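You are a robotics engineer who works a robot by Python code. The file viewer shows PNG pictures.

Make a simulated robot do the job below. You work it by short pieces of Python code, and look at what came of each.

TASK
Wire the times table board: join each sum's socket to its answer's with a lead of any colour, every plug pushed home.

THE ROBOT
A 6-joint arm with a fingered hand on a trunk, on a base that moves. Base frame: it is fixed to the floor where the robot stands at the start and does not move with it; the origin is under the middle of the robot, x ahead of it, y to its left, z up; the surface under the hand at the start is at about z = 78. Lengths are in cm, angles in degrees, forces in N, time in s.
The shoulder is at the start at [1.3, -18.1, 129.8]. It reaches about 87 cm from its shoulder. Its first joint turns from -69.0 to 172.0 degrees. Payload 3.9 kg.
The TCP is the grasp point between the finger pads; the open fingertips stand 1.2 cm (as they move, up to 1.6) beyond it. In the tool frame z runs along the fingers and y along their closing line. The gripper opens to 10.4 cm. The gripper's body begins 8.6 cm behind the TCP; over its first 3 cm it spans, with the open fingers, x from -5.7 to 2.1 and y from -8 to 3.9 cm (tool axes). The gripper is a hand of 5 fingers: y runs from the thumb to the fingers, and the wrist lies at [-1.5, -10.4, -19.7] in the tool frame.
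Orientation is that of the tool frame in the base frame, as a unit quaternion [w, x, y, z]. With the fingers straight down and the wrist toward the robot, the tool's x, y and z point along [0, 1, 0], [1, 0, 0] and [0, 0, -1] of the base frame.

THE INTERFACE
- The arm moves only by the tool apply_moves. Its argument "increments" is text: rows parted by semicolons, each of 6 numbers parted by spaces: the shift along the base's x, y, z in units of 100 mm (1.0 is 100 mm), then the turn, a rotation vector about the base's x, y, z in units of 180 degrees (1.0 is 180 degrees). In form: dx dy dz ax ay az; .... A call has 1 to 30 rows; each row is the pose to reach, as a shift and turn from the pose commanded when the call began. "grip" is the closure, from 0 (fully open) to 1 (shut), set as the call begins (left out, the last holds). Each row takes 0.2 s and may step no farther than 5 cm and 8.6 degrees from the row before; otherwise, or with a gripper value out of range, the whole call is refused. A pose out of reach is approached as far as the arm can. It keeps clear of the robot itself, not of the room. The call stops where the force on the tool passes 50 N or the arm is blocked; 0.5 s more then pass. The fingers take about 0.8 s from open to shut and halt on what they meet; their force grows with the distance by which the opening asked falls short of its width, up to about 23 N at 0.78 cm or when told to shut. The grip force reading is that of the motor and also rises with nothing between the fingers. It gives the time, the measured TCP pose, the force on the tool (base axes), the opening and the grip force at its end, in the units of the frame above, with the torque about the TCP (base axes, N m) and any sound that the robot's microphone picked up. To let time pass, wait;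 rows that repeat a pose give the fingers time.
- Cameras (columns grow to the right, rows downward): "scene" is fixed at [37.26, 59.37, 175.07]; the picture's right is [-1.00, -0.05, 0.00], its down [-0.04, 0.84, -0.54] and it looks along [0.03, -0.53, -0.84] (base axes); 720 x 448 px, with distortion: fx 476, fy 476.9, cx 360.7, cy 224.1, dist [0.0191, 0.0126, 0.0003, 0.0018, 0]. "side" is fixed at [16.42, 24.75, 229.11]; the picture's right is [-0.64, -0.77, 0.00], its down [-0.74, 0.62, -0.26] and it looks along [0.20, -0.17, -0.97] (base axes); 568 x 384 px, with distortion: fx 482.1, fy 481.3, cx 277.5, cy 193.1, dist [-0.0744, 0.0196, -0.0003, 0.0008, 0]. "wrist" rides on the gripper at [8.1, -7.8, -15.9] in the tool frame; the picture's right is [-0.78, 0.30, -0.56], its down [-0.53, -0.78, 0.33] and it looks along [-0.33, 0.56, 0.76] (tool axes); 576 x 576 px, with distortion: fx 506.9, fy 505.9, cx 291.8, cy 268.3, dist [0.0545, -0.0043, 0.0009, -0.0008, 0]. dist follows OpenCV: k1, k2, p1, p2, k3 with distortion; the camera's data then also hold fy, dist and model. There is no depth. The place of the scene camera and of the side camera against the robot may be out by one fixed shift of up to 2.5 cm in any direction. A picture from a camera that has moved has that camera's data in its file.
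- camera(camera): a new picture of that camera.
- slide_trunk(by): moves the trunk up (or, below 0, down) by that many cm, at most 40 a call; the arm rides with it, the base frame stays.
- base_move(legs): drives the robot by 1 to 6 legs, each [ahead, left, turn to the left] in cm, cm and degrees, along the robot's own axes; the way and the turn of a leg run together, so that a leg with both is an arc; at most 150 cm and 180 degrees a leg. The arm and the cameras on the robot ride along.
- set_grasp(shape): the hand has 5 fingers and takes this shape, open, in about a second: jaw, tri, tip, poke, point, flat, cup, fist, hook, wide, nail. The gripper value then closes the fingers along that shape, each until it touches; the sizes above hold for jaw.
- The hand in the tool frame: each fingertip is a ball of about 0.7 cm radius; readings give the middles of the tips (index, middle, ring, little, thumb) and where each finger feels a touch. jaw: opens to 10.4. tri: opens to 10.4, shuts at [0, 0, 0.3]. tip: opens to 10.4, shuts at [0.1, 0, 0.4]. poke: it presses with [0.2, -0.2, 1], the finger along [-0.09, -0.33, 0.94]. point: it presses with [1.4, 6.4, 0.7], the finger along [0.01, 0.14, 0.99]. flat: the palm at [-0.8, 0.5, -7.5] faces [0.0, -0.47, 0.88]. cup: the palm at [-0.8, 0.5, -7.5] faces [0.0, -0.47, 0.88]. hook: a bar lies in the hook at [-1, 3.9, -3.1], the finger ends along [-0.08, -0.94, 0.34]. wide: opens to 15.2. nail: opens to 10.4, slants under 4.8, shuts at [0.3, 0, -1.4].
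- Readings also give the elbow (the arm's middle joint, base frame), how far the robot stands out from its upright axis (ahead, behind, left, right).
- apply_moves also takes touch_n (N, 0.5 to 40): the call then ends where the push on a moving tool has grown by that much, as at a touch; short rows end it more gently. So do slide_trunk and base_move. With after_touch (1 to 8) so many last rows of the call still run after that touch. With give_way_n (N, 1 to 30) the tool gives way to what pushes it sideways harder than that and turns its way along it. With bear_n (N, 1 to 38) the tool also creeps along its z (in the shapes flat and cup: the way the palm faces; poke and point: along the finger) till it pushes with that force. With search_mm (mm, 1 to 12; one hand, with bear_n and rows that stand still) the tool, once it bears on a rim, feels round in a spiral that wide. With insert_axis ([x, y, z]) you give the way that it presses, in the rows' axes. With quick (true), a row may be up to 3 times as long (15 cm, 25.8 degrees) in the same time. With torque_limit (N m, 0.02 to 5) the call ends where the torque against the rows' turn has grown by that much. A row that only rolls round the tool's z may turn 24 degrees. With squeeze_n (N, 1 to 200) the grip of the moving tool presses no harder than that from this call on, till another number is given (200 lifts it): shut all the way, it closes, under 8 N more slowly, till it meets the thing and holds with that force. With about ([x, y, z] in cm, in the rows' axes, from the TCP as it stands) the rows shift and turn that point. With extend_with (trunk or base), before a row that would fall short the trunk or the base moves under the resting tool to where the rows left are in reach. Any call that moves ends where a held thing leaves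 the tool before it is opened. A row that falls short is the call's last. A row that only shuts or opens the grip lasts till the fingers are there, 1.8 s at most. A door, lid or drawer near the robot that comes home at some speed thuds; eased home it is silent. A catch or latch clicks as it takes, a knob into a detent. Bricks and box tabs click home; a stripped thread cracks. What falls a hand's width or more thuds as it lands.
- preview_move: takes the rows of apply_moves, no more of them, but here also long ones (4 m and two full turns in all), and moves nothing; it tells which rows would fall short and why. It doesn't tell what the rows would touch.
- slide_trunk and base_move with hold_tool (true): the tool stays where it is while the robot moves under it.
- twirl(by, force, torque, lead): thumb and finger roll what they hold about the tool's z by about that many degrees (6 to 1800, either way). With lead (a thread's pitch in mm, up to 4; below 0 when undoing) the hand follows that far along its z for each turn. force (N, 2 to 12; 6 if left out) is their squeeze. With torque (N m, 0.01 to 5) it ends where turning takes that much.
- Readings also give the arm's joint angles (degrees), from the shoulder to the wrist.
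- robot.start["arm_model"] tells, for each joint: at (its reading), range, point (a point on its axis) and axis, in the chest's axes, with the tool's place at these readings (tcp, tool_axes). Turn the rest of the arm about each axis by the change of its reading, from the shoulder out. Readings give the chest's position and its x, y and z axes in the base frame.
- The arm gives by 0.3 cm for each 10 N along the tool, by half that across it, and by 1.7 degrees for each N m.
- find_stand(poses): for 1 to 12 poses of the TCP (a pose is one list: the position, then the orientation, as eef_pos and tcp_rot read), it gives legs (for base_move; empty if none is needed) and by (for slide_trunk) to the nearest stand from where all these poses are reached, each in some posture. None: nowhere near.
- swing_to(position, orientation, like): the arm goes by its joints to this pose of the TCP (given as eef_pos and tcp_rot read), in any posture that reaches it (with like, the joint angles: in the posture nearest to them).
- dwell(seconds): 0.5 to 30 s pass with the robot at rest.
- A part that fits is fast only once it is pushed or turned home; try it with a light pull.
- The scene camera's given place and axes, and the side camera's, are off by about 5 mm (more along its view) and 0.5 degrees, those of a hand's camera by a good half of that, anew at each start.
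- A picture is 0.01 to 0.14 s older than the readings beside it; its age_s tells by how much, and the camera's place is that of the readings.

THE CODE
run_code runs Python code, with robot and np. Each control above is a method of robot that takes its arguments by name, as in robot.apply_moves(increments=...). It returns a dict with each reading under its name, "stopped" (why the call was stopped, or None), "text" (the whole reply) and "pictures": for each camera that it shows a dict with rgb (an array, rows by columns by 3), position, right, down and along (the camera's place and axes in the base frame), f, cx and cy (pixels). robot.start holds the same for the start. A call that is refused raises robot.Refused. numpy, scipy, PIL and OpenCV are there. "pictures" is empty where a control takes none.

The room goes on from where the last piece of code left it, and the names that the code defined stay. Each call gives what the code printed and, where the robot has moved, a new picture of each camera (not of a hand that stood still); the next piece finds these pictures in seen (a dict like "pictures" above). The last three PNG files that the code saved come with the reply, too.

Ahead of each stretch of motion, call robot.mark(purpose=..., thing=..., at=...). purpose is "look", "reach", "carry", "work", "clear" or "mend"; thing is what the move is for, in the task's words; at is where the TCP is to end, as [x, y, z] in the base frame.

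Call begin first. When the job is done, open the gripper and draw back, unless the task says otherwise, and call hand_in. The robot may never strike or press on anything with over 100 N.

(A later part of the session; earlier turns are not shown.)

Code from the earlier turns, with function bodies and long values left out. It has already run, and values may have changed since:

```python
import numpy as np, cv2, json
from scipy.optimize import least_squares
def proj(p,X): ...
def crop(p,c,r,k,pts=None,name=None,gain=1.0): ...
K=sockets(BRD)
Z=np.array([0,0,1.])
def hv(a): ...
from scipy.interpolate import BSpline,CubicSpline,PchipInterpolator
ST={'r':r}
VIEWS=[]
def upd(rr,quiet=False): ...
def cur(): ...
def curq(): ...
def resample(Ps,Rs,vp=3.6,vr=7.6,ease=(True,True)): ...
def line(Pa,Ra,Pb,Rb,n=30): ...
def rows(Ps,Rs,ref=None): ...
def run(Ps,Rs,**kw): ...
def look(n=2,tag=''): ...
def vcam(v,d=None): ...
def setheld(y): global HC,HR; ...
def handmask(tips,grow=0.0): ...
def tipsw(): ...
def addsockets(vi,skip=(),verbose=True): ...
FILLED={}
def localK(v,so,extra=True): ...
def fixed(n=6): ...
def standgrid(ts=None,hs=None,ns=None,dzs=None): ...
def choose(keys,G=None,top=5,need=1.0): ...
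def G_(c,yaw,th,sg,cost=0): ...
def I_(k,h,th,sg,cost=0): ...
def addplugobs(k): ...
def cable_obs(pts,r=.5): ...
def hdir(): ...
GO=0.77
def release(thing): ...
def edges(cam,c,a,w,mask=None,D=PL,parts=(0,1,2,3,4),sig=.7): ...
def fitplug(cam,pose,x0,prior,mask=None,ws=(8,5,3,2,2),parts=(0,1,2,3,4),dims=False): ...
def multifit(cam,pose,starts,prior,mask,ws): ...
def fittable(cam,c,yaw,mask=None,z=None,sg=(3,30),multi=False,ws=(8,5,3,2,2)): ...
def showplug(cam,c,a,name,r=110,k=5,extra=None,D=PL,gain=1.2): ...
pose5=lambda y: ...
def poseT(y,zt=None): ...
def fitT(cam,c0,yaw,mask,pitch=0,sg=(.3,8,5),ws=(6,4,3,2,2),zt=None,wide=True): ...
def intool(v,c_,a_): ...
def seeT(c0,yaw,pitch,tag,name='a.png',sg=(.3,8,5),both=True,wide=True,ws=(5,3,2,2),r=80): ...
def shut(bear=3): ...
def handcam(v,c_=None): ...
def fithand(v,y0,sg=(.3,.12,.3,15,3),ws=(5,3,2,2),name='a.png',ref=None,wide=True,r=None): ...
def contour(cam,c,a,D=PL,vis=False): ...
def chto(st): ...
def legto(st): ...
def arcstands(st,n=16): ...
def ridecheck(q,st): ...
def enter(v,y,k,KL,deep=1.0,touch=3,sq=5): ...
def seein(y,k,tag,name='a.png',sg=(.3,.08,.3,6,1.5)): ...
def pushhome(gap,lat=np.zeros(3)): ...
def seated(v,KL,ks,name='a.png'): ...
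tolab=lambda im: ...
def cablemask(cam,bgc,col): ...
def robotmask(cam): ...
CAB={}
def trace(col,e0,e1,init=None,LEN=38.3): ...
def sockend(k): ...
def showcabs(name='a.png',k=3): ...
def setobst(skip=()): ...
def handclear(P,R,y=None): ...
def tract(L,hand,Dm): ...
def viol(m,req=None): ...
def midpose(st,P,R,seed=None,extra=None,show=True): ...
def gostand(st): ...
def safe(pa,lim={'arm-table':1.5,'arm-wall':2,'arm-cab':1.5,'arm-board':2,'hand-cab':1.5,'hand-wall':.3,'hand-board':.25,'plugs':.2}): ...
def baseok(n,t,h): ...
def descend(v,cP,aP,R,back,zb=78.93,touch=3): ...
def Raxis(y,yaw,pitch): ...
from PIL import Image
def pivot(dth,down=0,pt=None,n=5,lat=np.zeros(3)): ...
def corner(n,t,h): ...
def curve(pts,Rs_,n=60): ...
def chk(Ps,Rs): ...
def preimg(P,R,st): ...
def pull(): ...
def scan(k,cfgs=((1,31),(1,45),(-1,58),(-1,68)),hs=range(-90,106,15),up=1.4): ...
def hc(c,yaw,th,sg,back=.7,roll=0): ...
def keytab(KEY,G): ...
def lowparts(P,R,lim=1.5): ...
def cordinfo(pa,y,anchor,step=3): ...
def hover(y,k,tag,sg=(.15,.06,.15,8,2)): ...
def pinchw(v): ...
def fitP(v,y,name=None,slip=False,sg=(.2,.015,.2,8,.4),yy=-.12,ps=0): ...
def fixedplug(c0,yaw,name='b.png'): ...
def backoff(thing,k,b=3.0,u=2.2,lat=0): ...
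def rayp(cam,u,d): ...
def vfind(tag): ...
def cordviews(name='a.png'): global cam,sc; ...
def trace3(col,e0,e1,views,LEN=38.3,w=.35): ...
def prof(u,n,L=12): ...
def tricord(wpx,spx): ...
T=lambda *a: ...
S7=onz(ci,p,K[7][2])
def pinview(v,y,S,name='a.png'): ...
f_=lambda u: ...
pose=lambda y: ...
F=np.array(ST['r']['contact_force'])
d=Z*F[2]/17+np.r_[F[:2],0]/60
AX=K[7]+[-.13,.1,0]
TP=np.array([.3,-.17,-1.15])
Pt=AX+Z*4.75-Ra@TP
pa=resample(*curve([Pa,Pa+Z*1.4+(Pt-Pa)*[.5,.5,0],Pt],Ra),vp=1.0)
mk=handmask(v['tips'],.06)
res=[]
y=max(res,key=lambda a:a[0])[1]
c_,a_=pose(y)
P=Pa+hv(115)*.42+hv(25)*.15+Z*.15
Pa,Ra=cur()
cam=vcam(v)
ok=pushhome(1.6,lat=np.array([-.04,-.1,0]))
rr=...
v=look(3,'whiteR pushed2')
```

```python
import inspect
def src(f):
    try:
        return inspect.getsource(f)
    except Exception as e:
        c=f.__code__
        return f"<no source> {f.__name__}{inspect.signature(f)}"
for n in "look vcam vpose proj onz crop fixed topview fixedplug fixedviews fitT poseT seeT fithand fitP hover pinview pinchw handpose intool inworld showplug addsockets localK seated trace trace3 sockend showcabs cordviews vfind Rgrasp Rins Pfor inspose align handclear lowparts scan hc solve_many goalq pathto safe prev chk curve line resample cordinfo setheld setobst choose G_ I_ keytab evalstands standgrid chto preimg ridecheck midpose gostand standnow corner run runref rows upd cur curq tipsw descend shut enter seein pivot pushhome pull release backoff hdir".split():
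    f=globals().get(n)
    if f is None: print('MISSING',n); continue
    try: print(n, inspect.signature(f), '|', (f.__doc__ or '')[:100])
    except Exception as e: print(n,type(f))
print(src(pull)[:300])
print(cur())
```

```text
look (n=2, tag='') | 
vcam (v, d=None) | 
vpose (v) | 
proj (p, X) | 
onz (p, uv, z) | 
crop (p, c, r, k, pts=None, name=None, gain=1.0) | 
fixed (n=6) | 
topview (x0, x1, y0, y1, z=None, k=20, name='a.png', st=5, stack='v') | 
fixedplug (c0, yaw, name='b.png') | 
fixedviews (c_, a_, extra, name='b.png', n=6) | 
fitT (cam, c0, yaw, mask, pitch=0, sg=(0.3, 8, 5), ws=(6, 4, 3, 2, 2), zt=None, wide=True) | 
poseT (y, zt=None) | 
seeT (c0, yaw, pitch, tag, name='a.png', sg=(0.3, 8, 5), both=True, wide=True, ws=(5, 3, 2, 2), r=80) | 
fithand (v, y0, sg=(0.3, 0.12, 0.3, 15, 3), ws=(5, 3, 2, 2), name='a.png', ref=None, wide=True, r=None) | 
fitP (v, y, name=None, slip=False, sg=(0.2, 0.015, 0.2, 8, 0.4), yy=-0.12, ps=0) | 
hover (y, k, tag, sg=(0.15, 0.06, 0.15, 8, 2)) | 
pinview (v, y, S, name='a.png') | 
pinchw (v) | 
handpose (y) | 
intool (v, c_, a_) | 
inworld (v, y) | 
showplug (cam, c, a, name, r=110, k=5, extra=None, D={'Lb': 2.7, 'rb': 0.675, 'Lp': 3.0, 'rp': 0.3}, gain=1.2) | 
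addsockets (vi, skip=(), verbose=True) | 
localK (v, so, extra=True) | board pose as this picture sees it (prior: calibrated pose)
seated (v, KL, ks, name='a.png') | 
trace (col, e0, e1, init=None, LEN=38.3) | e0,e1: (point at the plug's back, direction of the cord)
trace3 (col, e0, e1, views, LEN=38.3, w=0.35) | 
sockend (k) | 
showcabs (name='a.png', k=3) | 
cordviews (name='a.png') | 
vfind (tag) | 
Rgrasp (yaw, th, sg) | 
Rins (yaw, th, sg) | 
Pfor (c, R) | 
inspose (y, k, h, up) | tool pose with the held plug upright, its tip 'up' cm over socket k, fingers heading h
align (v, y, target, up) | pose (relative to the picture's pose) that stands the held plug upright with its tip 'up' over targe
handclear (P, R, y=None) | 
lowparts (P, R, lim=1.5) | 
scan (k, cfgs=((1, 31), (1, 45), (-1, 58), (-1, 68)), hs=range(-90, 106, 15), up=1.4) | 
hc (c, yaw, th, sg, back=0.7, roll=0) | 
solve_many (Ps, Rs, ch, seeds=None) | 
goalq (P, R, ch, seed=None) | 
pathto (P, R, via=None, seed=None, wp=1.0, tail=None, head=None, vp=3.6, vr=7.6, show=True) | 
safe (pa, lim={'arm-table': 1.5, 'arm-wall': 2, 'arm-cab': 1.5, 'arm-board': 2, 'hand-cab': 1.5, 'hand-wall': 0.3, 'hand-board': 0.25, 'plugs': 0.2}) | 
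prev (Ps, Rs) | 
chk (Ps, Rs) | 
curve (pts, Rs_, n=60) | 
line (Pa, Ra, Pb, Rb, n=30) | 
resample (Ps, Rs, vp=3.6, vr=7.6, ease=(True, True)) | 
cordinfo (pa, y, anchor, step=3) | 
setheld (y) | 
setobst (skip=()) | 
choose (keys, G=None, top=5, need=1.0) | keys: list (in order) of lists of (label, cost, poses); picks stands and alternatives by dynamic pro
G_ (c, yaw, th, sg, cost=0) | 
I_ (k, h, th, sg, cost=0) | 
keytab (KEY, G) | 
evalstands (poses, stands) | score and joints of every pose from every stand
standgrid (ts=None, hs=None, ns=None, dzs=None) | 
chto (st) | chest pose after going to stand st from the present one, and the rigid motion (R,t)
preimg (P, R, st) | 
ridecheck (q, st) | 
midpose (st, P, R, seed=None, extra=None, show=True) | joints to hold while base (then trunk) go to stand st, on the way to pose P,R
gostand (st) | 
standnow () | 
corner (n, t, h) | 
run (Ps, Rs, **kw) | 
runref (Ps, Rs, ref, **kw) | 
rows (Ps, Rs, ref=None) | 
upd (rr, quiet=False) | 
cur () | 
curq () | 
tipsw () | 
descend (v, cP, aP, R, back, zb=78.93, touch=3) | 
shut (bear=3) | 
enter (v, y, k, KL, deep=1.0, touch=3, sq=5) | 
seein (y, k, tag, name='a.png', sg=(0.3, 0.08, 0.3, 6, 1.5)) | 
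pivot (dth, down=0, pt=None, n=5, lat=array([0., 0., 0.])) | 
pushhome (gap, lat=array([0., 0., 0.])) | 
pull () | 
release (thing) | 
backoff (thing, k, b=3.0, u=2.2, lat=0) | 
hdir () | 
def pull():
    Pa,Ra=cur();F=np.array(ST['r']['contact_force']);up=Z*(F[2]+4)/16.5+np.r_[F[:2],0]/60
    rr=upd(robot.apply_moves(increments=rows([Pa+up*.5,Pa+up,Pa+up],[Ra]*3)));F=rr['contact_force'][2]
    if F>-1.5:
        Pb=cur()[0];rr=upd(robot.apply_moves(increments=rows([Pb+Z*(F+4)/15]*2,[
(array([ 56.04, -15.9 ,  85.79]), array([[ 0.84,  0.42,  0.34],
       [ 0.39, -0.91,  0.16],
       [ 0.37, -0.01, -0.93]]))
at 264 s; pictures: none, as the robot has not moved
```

```python
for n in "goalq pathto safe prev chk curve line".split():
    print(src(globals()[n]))
fixed()
Image.fromarray(cv2.resize(ST['scene']['rgb'][30:420,130:560],None,fx=3,fy=3,interpolation=cv2.INTER_CUBIC)).save('a.png')
v=look(3,'7x8 held');Image.fromarray(cv2.resize(np.clip(v['rgb']*1.2,0,255).astype(np.uint8),None,fx=1.7,fy=1.7,interpolation=cv2.INTER_CUBIC)).save('b.png')
Image.fromarray(cv2.resize(ST['side']['rgb'][10:380,100:460],None,fx=3,fy=3,interpolation=cv2.INTER_CUBIC)).save('c.png')
print(ST['r']['text'])
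```

```text
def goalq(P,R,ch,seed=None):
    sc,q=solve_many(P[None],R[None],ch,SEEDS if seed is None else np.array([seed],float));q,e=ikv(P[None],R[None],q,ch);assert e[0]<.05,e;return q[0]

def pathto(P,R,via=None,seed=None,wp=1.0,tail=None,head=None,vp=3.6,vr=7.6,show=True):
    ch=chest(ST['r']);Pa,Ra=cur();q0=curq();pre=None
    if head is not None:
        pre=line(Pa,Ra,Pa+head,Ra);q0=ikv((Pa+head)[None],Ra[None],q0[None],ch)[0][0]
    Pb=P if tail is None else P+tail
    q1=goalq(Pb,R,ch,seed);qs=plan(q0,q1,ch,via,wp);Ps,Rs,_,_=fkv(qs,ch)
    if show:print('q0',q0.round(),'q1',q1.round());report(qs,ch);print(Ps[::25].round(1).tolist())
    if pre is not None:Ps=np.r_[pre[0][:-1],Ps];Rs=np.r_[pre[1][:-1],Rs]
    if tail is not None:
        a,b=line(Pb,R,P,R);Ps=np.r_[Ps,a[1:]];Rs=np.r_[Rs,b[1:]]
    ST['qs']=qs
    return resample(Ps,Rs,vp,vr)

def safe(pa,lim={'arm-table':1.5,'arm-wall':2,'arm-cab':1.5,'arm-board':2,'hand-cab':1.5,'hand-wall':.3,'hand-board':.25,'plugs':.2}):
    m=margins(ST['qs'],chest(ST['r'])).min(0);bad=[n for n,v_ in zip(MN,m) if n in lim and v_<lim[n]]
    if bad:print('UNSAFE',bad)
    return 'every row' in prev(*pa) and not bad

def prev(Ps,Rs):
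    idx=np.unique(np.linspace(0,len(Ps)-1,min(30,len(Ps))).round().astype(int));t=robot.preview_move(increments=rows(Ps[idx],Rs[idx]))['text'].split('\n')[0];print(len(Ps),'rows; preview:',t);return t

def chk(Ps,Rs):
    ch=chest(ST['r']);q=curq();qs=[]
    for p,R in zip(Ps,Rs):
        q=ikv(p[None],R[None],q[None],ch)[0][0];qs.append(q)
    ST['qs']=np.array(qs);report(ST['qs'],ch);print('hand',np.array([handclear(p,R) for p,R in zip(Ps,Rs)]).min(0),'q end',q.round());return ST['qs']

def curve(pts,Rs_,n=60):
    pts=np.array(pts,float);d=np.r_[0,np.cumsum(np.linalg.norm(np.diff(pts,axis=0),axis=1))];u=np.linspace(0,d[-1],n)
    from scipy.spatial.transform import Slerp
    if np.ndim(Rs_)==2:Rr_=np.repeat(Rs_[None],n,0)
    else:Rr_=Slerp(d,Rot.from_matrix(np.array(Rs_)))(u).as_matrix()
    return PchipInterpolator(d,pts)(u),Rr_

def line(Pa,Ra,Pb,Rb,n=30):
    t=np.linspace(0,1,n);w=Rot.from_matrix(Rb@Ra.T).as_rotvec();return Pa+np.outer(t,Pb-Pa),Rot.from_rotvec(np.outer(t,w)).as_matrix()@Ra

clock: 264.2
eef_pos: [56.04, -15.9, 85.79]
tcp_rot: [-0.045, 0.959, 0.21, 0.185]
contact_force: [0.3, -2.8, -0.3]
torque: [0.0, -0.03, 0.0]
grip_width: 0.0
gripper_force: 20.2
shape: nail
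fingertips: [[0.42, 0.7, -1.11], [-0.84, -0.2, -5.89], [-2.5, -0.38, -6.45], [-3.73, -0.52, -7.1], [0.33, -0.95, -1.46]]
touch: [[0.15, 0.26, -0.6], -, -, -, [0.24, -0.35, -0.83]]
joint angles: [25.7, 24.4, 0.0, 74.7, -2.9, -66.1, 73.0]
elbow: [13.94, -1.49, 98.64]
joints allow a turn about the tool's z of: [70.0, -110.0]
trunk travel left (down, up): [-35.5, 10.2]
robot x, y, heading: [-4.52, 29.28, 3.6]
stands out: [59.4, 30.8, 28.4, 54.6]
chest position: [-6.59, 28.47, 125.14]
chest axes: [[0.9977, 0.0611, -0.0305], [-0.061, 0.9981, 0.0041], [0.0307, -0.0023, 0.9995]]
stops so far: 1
at 264 s; pictures: a.png, b.png, c.png
```

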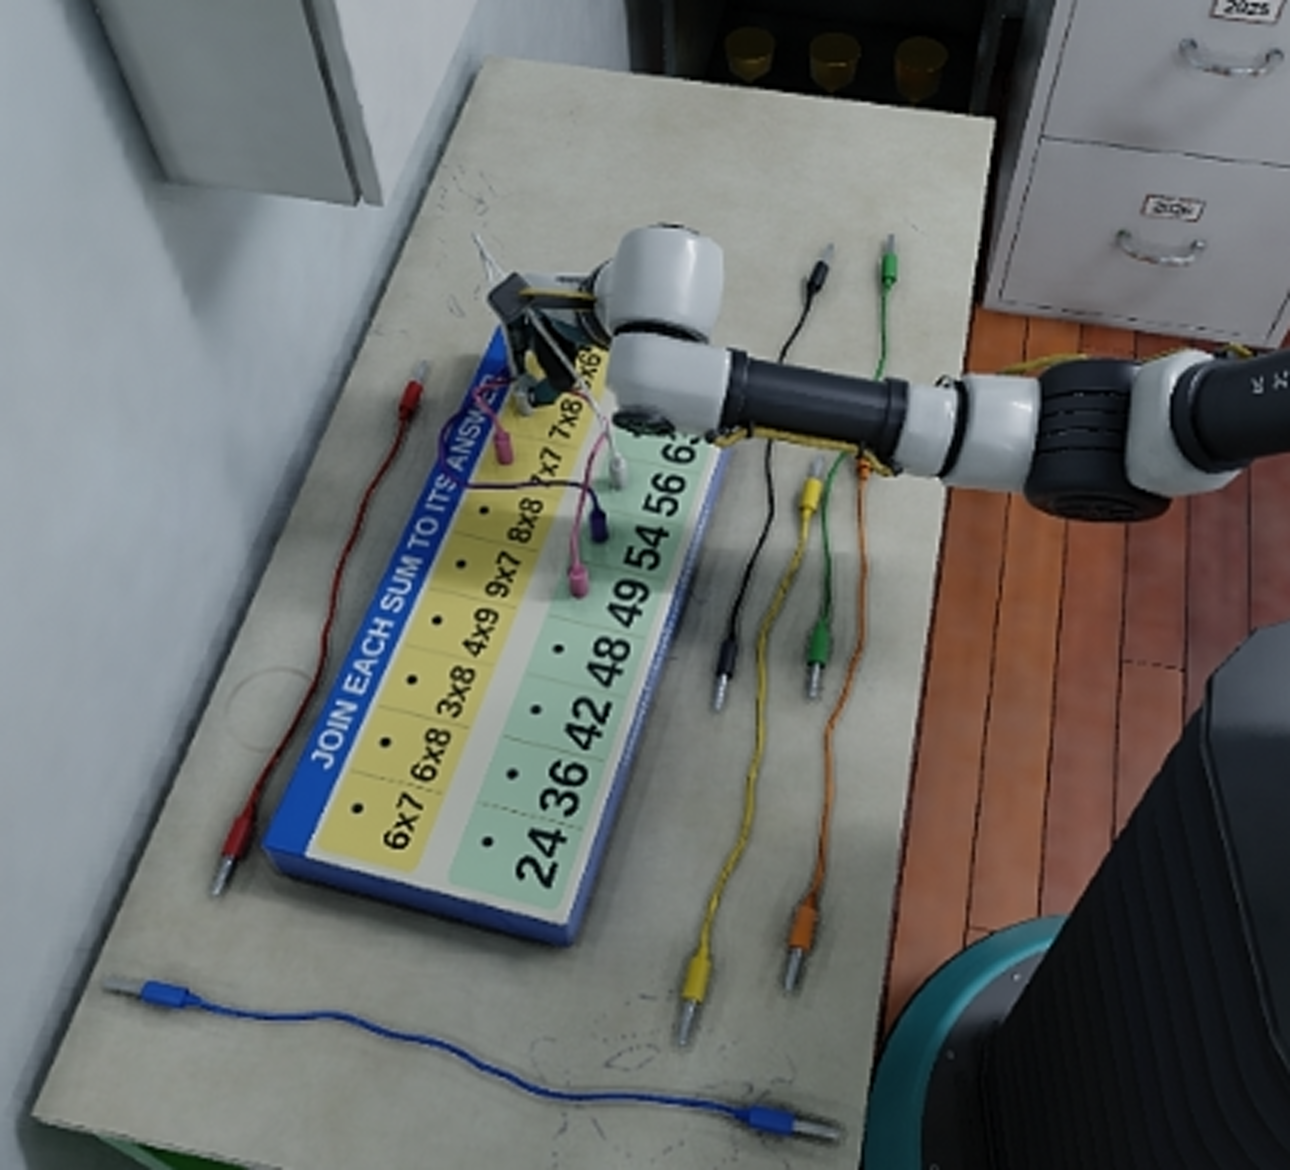

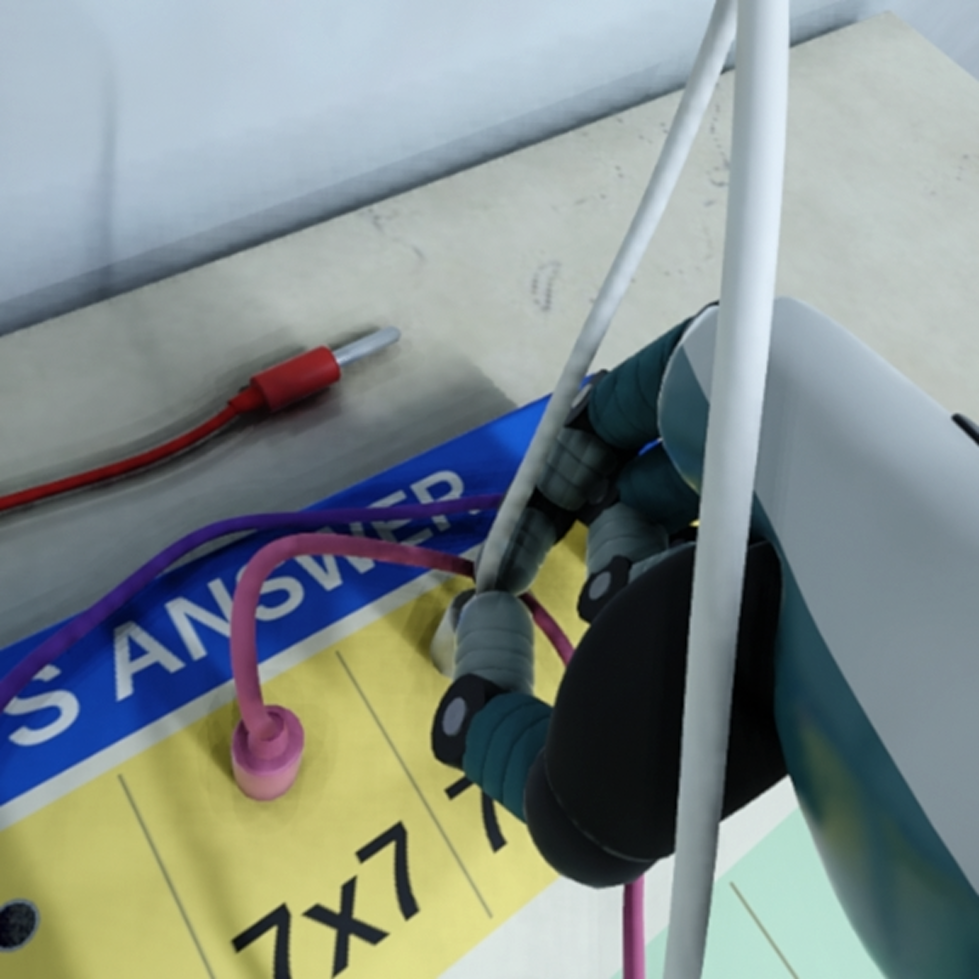

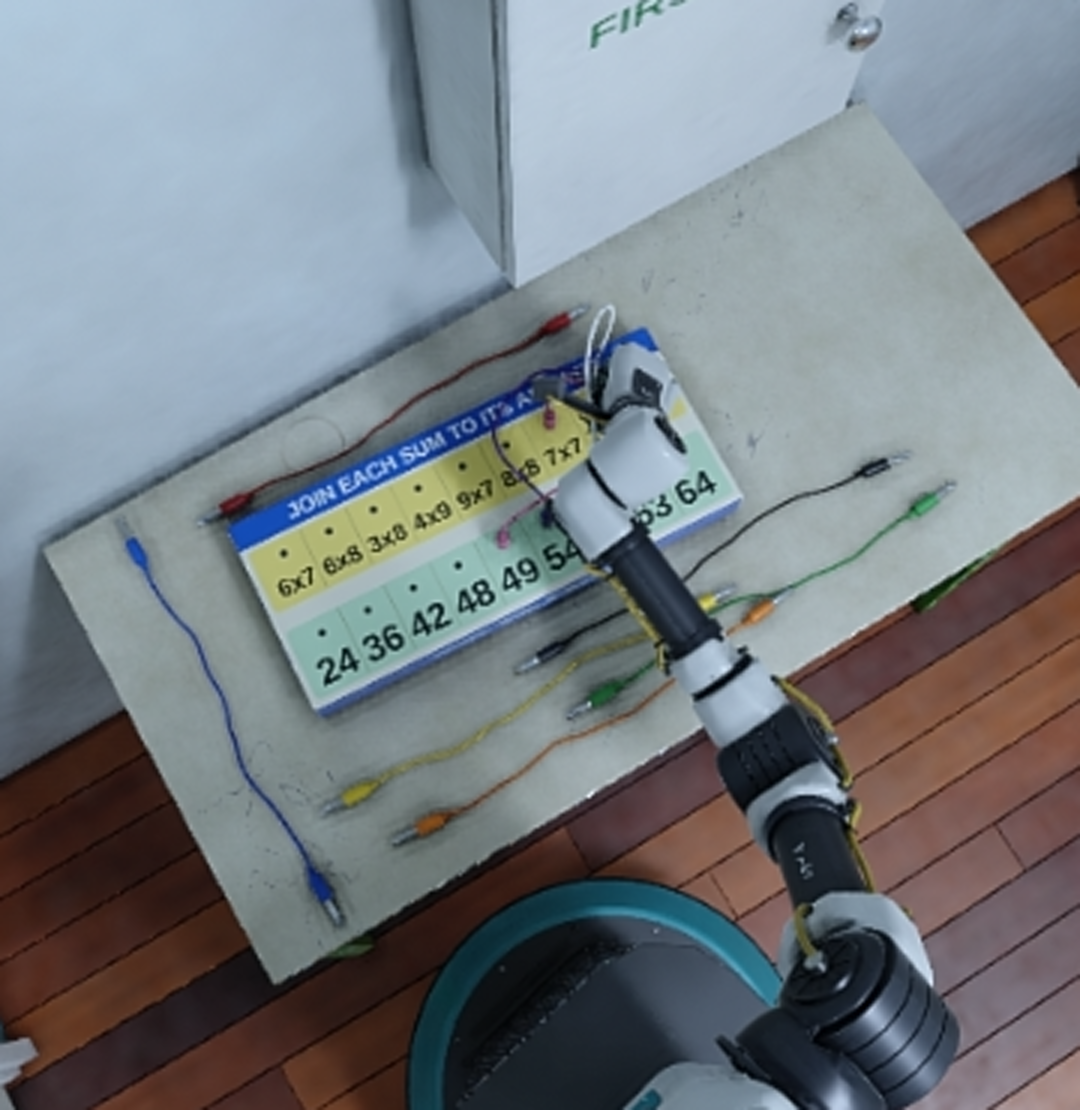

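```python
Pa,Ra=cur()
robot.mark(purpose='work',thing='light pull on the white plug in 7x8',at=(Pa+Z*.25).round(1).tolist())
rr=run(np.array([Pa+[0,-.04,.25]]*2),np.array([Ra]*2))
print(rr['fingertips'][0],rr['fingertips'][4])
```

```text
t 264.9 stop None P [55.92, -15.92, 85.8] F [-0.4, -3.1, 0.3] T [-0.02, 0.02, -0.01] w 0.0 19.5 q [ 26.  25.  75.  -2. -66.  73.]
    touch : [[0.35, 0.23, -0.59], None, None, None, [0.33, -0.4, -0.72]]
    joints allow a turn about the tool's z of : [70.0, -110.0]
    stops so far : 1
[0.42, 0.7, -1.11] [0.33, -0.95, -1.46]
at 265 s; pictures: scene, wrist, side
```

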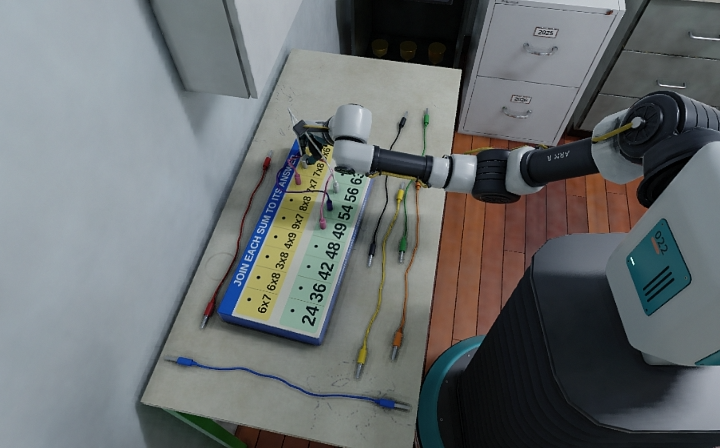

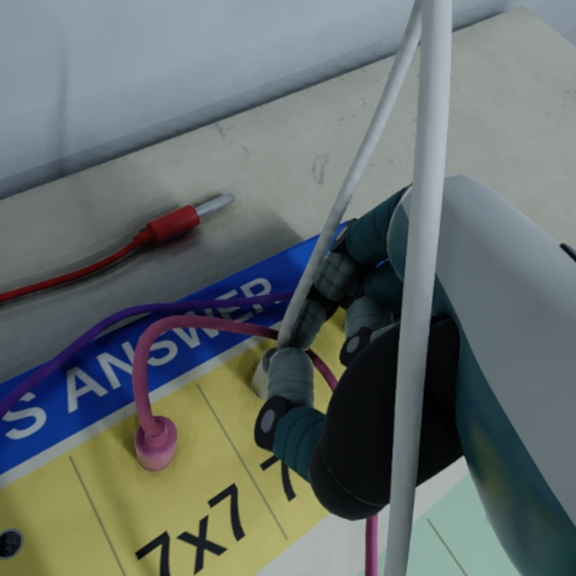

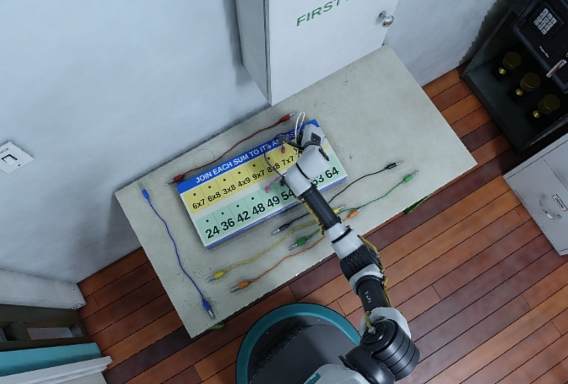

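```python
Pa,Ra=cur()
robot.mark(purpose='work',thing='light pull on the white plug in 7x8',at=(Pa+Z*.4).round(1).tolist())
rr=run(np.array([Pa+[0.05,-.03,.25],Pa+[0.08,-.05,.42],Pa+[0.08,-.05,.42]]),np.array([Ra]*3))
print(rr['fingertips'][0],rr['fingertips'][4])
v=look(3,'7x8 pull');crop(vcam(v),np.array([280,365.]),60,8,name='a.png',gain=1.4)
```

```text
t 265.9 stop None P [56.12, -16.02, 86.32] F [-0.9, -1.1, -1.9] T [-0.01, -0.02, -0.03] w 0.0 19.9 q [ 26.  25.  76.  -2. -67.  73.]
    joints allow a turn about the tool's z of : [70.0, -110.0]
    stops so far : 1
[0.39, 0.38, -1.2] [0.31, -0.7, -1.57]
at 266 s; pictures: scene, wrist, side, a.png
```

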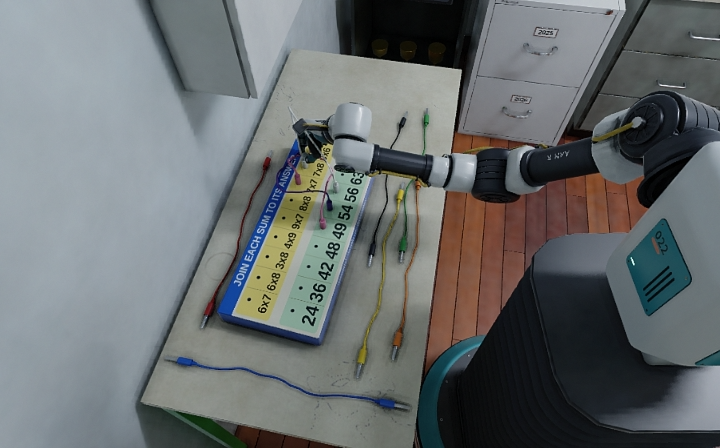

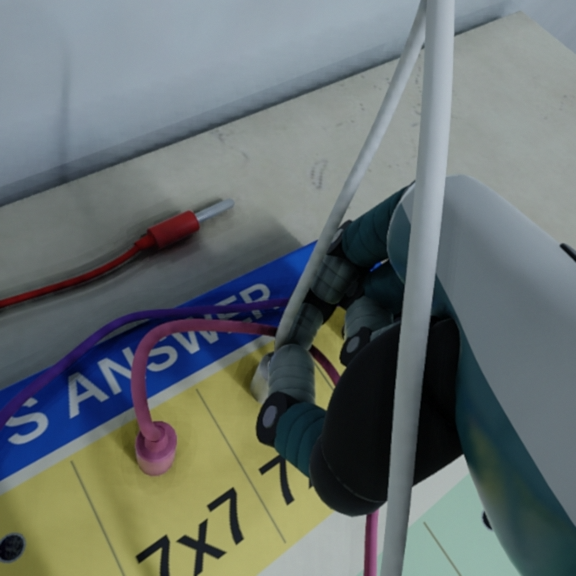

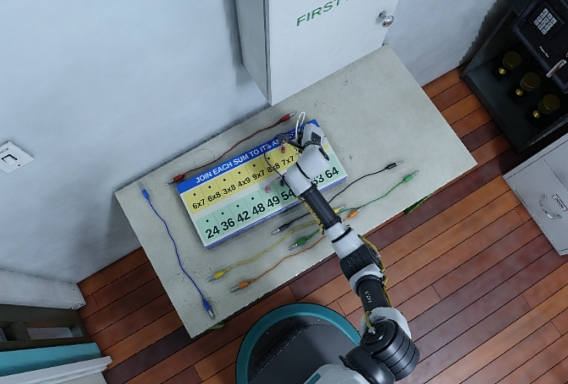

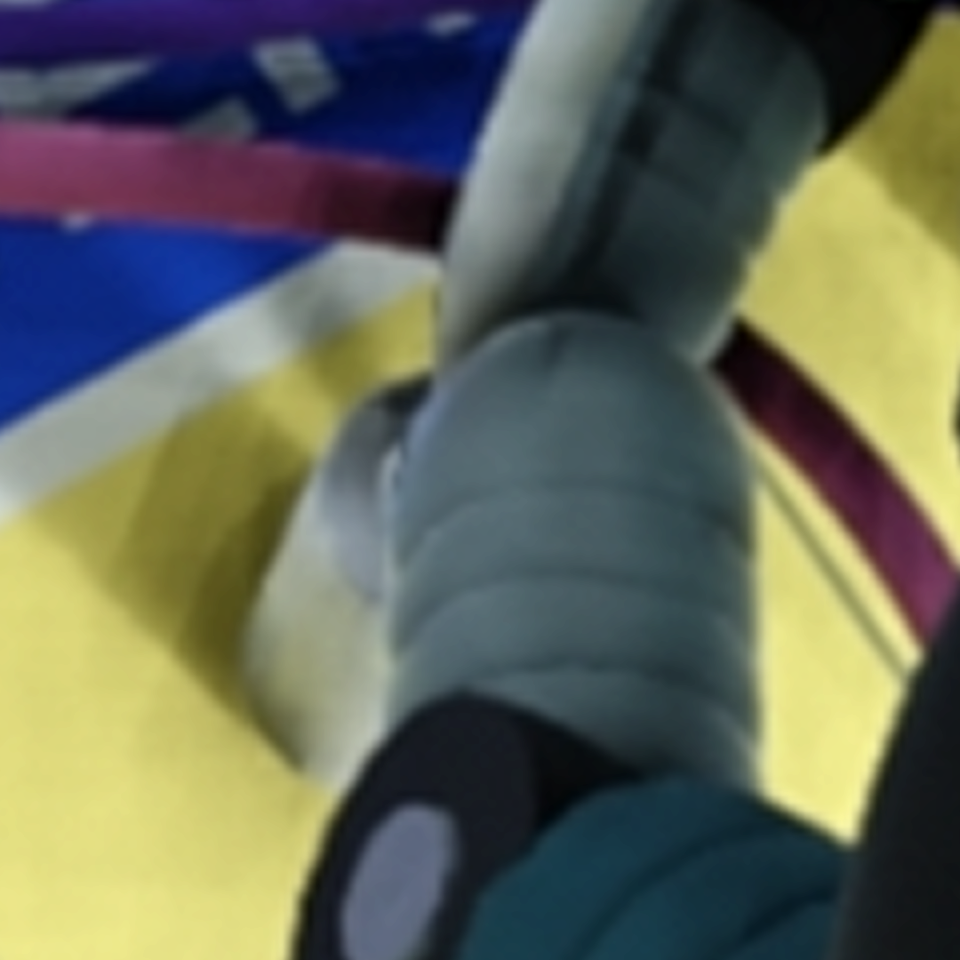

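```python
FILLED[7]='white';setheld(None)
Pa,Ra=cur();hd=hdir();P=Pa-hd*2.2+Z*3.2
robot.mark(purpose='clear',thing='white plug in the 7x8 socket',at=P.round(1).tolist())
rr=upd(robot.apply_moves(increments=rows([Pa],[Ra]),grip=GO))
Pa,Ra=cur()
rr=run(*resample(*line(Pa,Ra,P,Ra),vp=2.2,ease=(True,False)))
v=look(3,'after 7x8');so=addsockets(len(VIEWS)-1);KL=localK(v,so)[0] if so else K;seated(v,KL,[7,6])
```

```text
t 267.1 stop None P [56.05, -15.95, 86.63] F [-0.4, 0.3, 0.0] T [0.0, -0.01, -0.01] w 2.52 0.0 q [ 26.  25.  76.  -2. -67.  73.]
    mean force : [-0.93, -0.49, -3.37]
    joints allow a turn about the tool's z of : [70.0, -110.0]
    stops so far : 1
t 268.2 stop None P [54.03, -17.01, 89.58] F [0.9, 0.1, 1.0] T [0.0, 0.0, 0.02] w 2.52 0.1 q [ 23.  29.  84.   2. -72.  74.]
    joints allow a turn about the tool's z of : [80.0, -120.0]
    stops so far : 1
socket px off {}
7x8 gap [-0.36 -0.09 -0.06] (42, 0.76, 10.9)
7x7 gap [-1.08 -0.04 -0.08] (36, 0.53, 15.1)
at 268 s; pictures: scene, wrist, side, a.png
```

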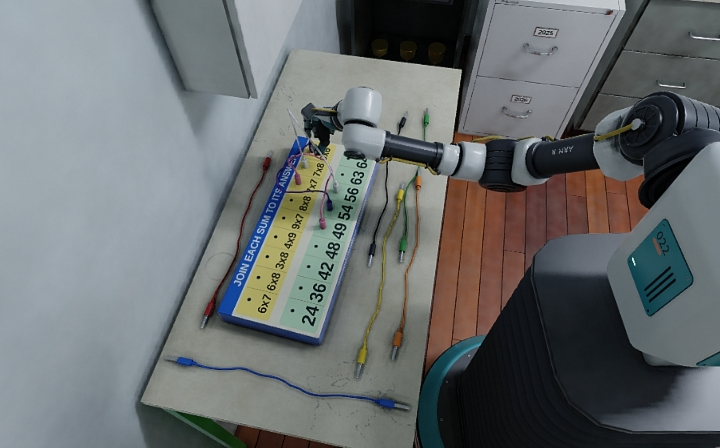

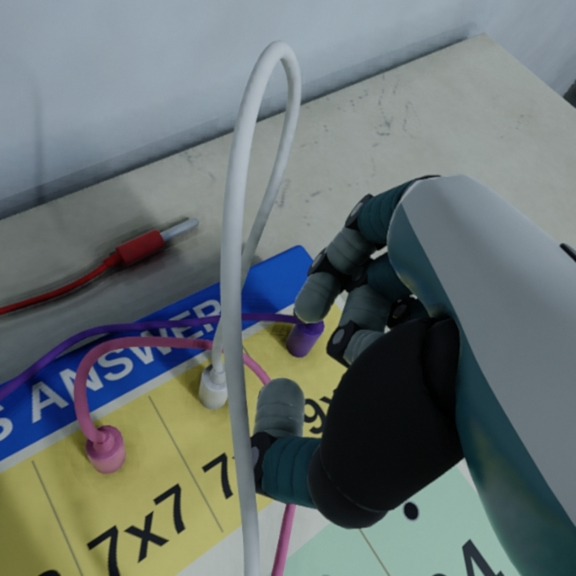

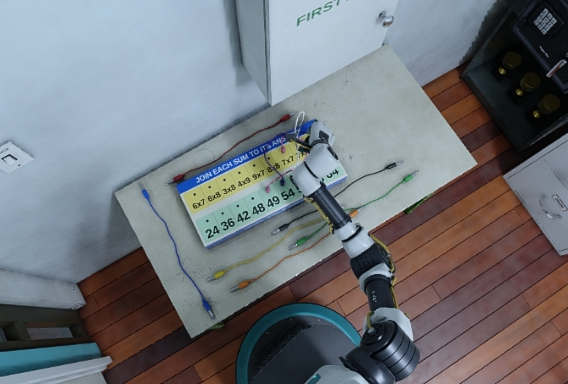

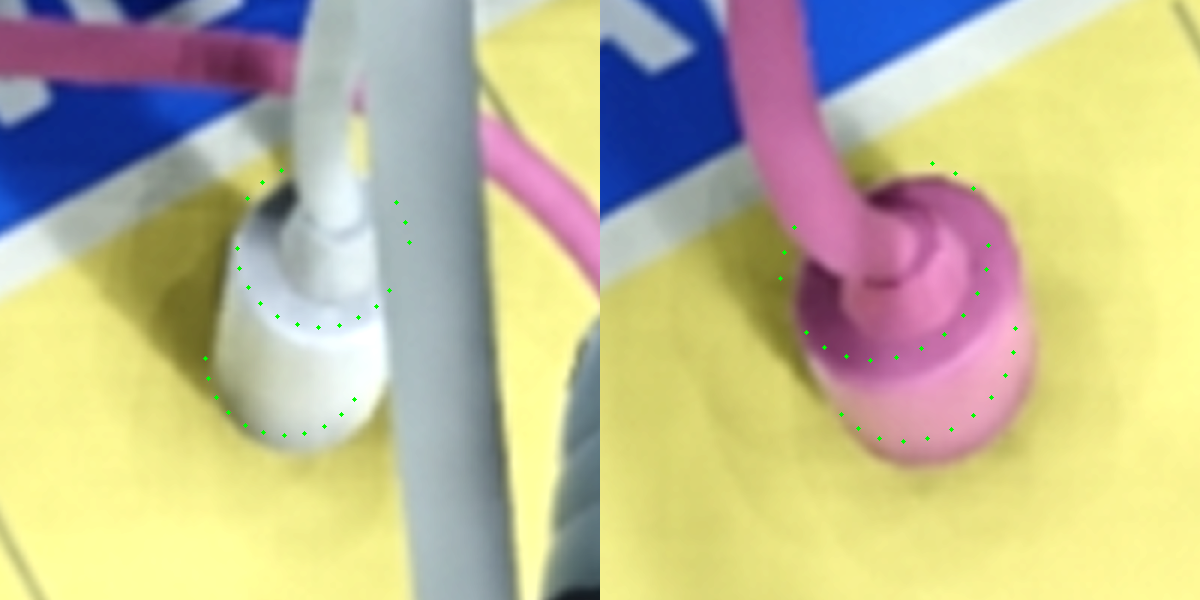

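```python
fixed()
print(CAB.keys())
for col,(a,b) in (('white',(15,7)),('pink',(13,6)),('purple',(14,8))):
    C0=CAB.get(col)
    if C0 is not None: print(col,C0[0].round(1),C0[-1].round(1))
C=trace('white',sockend(15),sockend(7))
print((C[::4]-[0,0,83.12]).round(1).tolist())
for col in('pink','purple'): print(col,(CAB[col][::4]-[0,0,83.12]).round(1).tolist())
showcabs()
for n,c0,yw in(('black L',(38.7,4.3),81),('black R',(31.7,-35.7),-108),('green L',(31.7,2),80),('green R',(25.2,-39),-98),('yellow L',(40,29.1),80),('yellow R',(32.3,-11.3),-100),('orange L',(32.9,25),81),('orange R',(27.3,-15.3),-100),('red R',(66.8,-20.5),-99),('red L',(73.3,20.4),81)):
    print(n);fixedplug(np.r_[c0,78.8],yw)
```

```text
dict_keys(['purple', 'pink', 'white'])
white [47.7 -8.7 85.8] [ 25.5 -27.6  78.8]
pink [ 57.1 -10.8  85.8] [50.   1.5 85.8]
purple [ 54.8 -21.   85.8] [48.9 -3.6 85.8]
white cost 57 top [ 49.7 -12.9 101.1]
[[47.7, -8.7, 2.7], [49.0, -10.1, 5.9], [50.3, -11.2, 8.9], [49.9, -9.8, 12.2], [49.2, -9.4, 15.4], [49.4, -11.6, 17.7], [50.2, -14.0, 17.3], [51.7, -15.2, 14.6], [54.3, -15.7, 12.0], [56.6, -16.0, 9.8], [56.6, -15.9, 6.4], [55.9, -15.9, 2.7]]
pink [[57.1, -10.8, 2.7], [57.9, -10.9, 6.0], [58.5, -12.1, 7.3], [57.0, -14.7, 5.9], [54.0, -16.2, 4.1], [50.9, -15.3, 3.4], [49.3, -12.6, 3.6], [49.3, -9.3, 4.5], [49.6, -6.1, 5.9], [49.9, -3.1, 6.8], [50.0, -0.0, 5.7], [50.0, 1.5, 2.7]]
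purple [[54.8, -21.0, 2.7], [55.6, -19.2, 5.1], [57.3, -16.1, 4.8], [58.9, -13.8, 2.4], [60.1, -11.5, 1.0], [60.6, -8.5, 2.1], [59.9, -5.4, 4.0], [58.0, -3.1, 5.6], [55.0, -2.3, 7.3], [51.8, -2.8, 8.1], [49.6, -3.4, 6.1], [48.9, -3.6, 2.7]]
black L
scene [38.71  4.69 78.78] 81.3 (78, 0.25, 64.5)
side [38.6   4.42 78.78] 78.8 (72, 0.38, 53.0)
black R
scene [ 31.55 -36.07  78.78] -106.9 (79, 0.26, 66.9)
side [ 31.57 -36.04  78.78] -107.2 (83, 0.26, 65.5)
green L
scene [31.56  2.78 78.78] 81.7 (71, 0.43, 54.7)
side [31.59  3.15 78.78] 80.8 (71, 0.27, 56.7)
green R
scene [ 24.87 -39.03  78.78] -95.2 (55, 0.45, 36.1)
side [ 24.82 -39.72  78.78] -93.1 (53, 0.37, 33.2)
yellow L
scene [40.01 29.46 78.78] 79.0 (82, 0.33, 66.7)
side [40.   29.45 78.78] 77.8 (70, 0.25, 56.7)
yellow R
scene [ 32.24 -11.14  78.78] -101.0 (74, 0.26, 60.5)
side [ 32.3  -11.3   78.78] -100.0 (0, 9, 0)
orange L
scene [32.77 25.41 78.78] 76.8 (74, 0.27, 62.9)
side [32.74 25.44 78.78] 75.5 (74, 0.25, 61.4)
orange R
scene [ 27.63 -15.52  78.78] -94.5 (71, 0.24, 61.3)
side [ 27.72 -15.42  78.78] -95.5 (46, 0.22, 39.7)
red R
scene [ 67.09 -20.29  78.78] -100.1 (79, 0.42, 59.5)
side [ 66.96 -20.32  78.78] -98.4 (72, 0.26, 59.0)
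red L
scene [73.33 20.55 78.78] 81.5 (81, 0.28, 64.3)
side [73.26 20.38 78.78] 81.3 (77, 0.3, 60.7)
at 268 s; pictures: a.png
```

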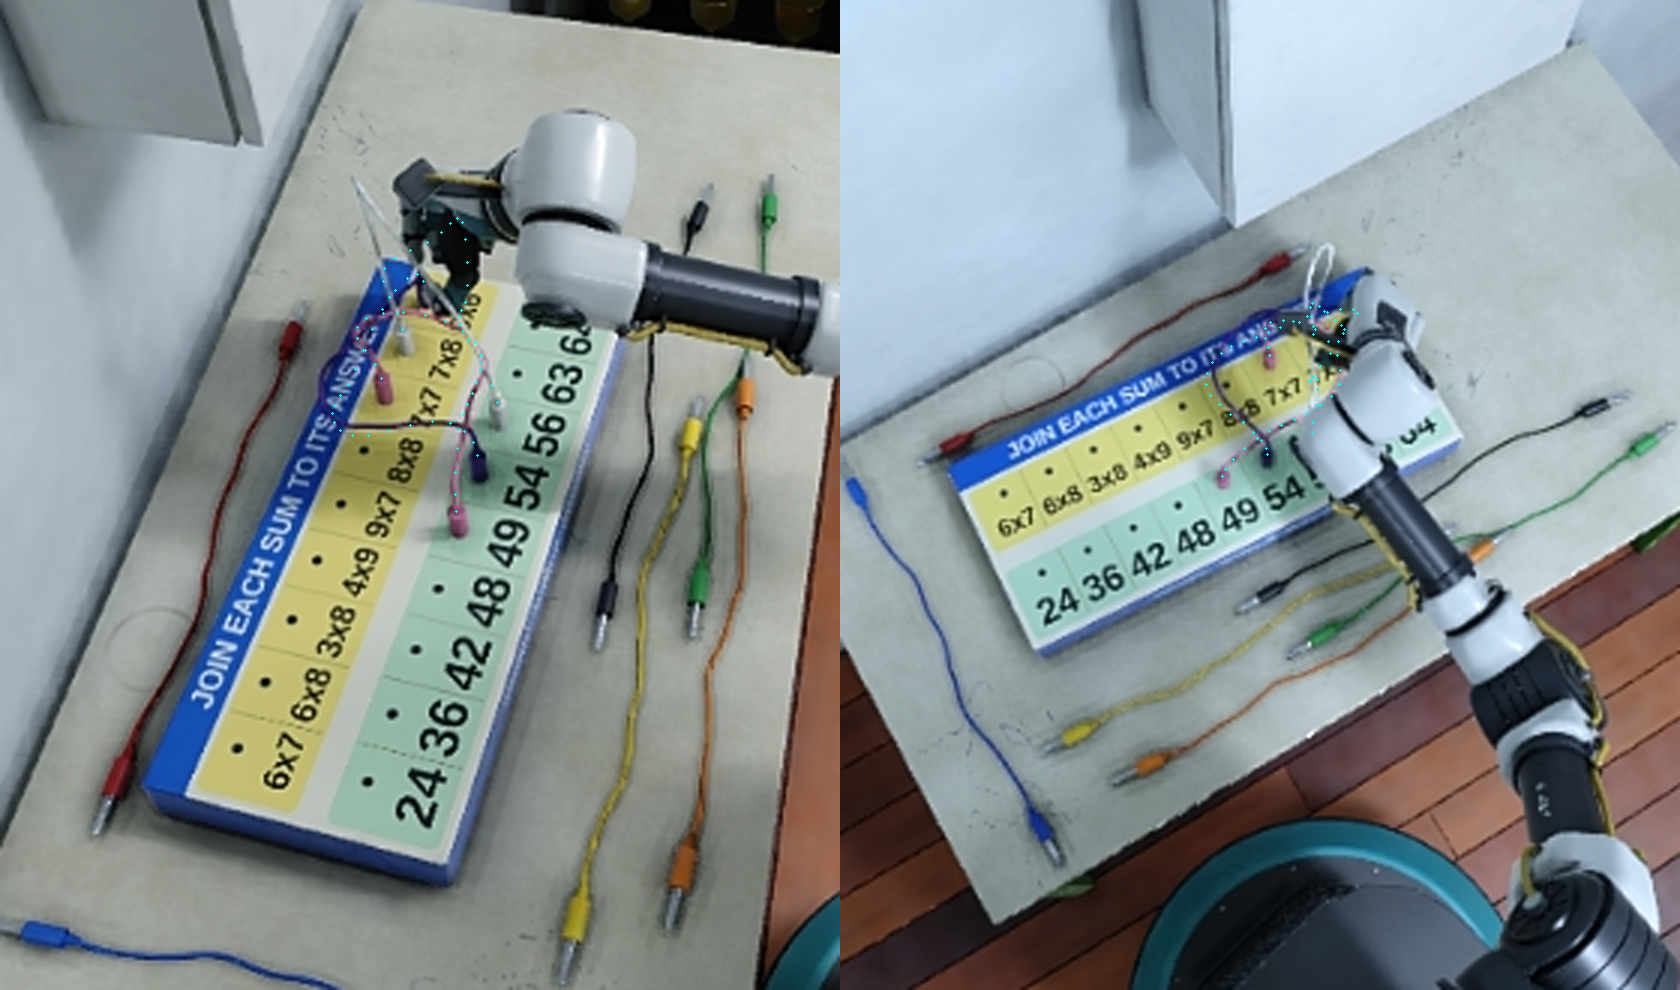

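```python
def traceM(col,e0,e1,views,mid,LEN=38.3):
    nc=11;kn=np.r_[[0]*3,np.linspace(0,1,nc-2),[1]*3];B=BSpline.design_matrix(np.linspace(0,1,45),kn,3).toarray();B2=BSpline.design_matrix(np.linspace(0,1,400),kn,3).toarray()
    C0=curve([e0[0],e0[0]+e0[1]*2,*mid,e1[0]+e1[1]*2,e1[0]],np.eye(3),45)[0];X0=np.linalg.lstsq(B,C0,rcond=None)[0];A=[e0[0],e0[0]+e0[1]*LEN/24];E=[e1[0]+e1[1]*LEN/24,e1[0]]
    def f_(x_):
        X=np.r_[A,x_.reshape(-1,3),E];C=B@X;r_=[]
        for cam,px in views:
            u=proj(cam,B2@X);d=np.linalg.norm(cam['position']-C.mean(0))/cam['f'];r_.append(np.linalg.norm(u[:,None]-np.array(px,float),axis=-1).min(0)*d*5)
        return np.concatenate(r_+[(np.linalg.norm(np.diff(C,axis=0),axis=1)-LEN/44)*3,np.diff(C,2,axis=0).ravel()*2])
    f=least_squares(f_,X0[2:-2].ravel(),max_nfev=60,diff_step=1e-4);print('cost',f.cost);CAB[col]=B@np.r_[A,f.x.reshape(-1,3),E];return CAB[col]
s_=np.array([(385,280),(368,225),(355,180),(380,220),(410,260),(450,320),(480,370)])/3+[169.7,49.7]
d_=(np.array([(1328,245),(1315,255),(1310,290),(1320,400),(1332,262),(1322,290)])-[840,0])/3+[139.7,29.7]
w_=np.array([(225,310),(250,245),(280,180),(295,110),(290,60),(275,48),(255,80),(238,150),(230,230),(232,330),(240,430),(250,570)])
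C=traceM('white',sockend(15),sockend(7),[(ST['scene'],s_),(ST['side'],d_),(vcam(VIEWS[-1]),w_)],[(52,-10,93),(60,-14,100),(59,-16,93)])
print((C[::4]-[0,0,83.12]).round(1).tolist());showcabs();setobst()
```

```text
cost 5.5176271545404365
[[47.7, -8.7, 2.7], [49.2, -10.7, 4.8], [51.0, -12.4, 7.0], [52.1, -12.5, 10.2], [53.5, -13.0, 13.2], [55.6, -14.3, 16.0], [57.6, -16.8, 17.4], [58.5, -19.3, 16.1], [58.3, -20.1, 12.5], [57.6, -18.6, 9.1], [56.6, -16.6, 6.1], [55.9, -15.9, 2.7]]
at 268 s; pictures: a.png
```

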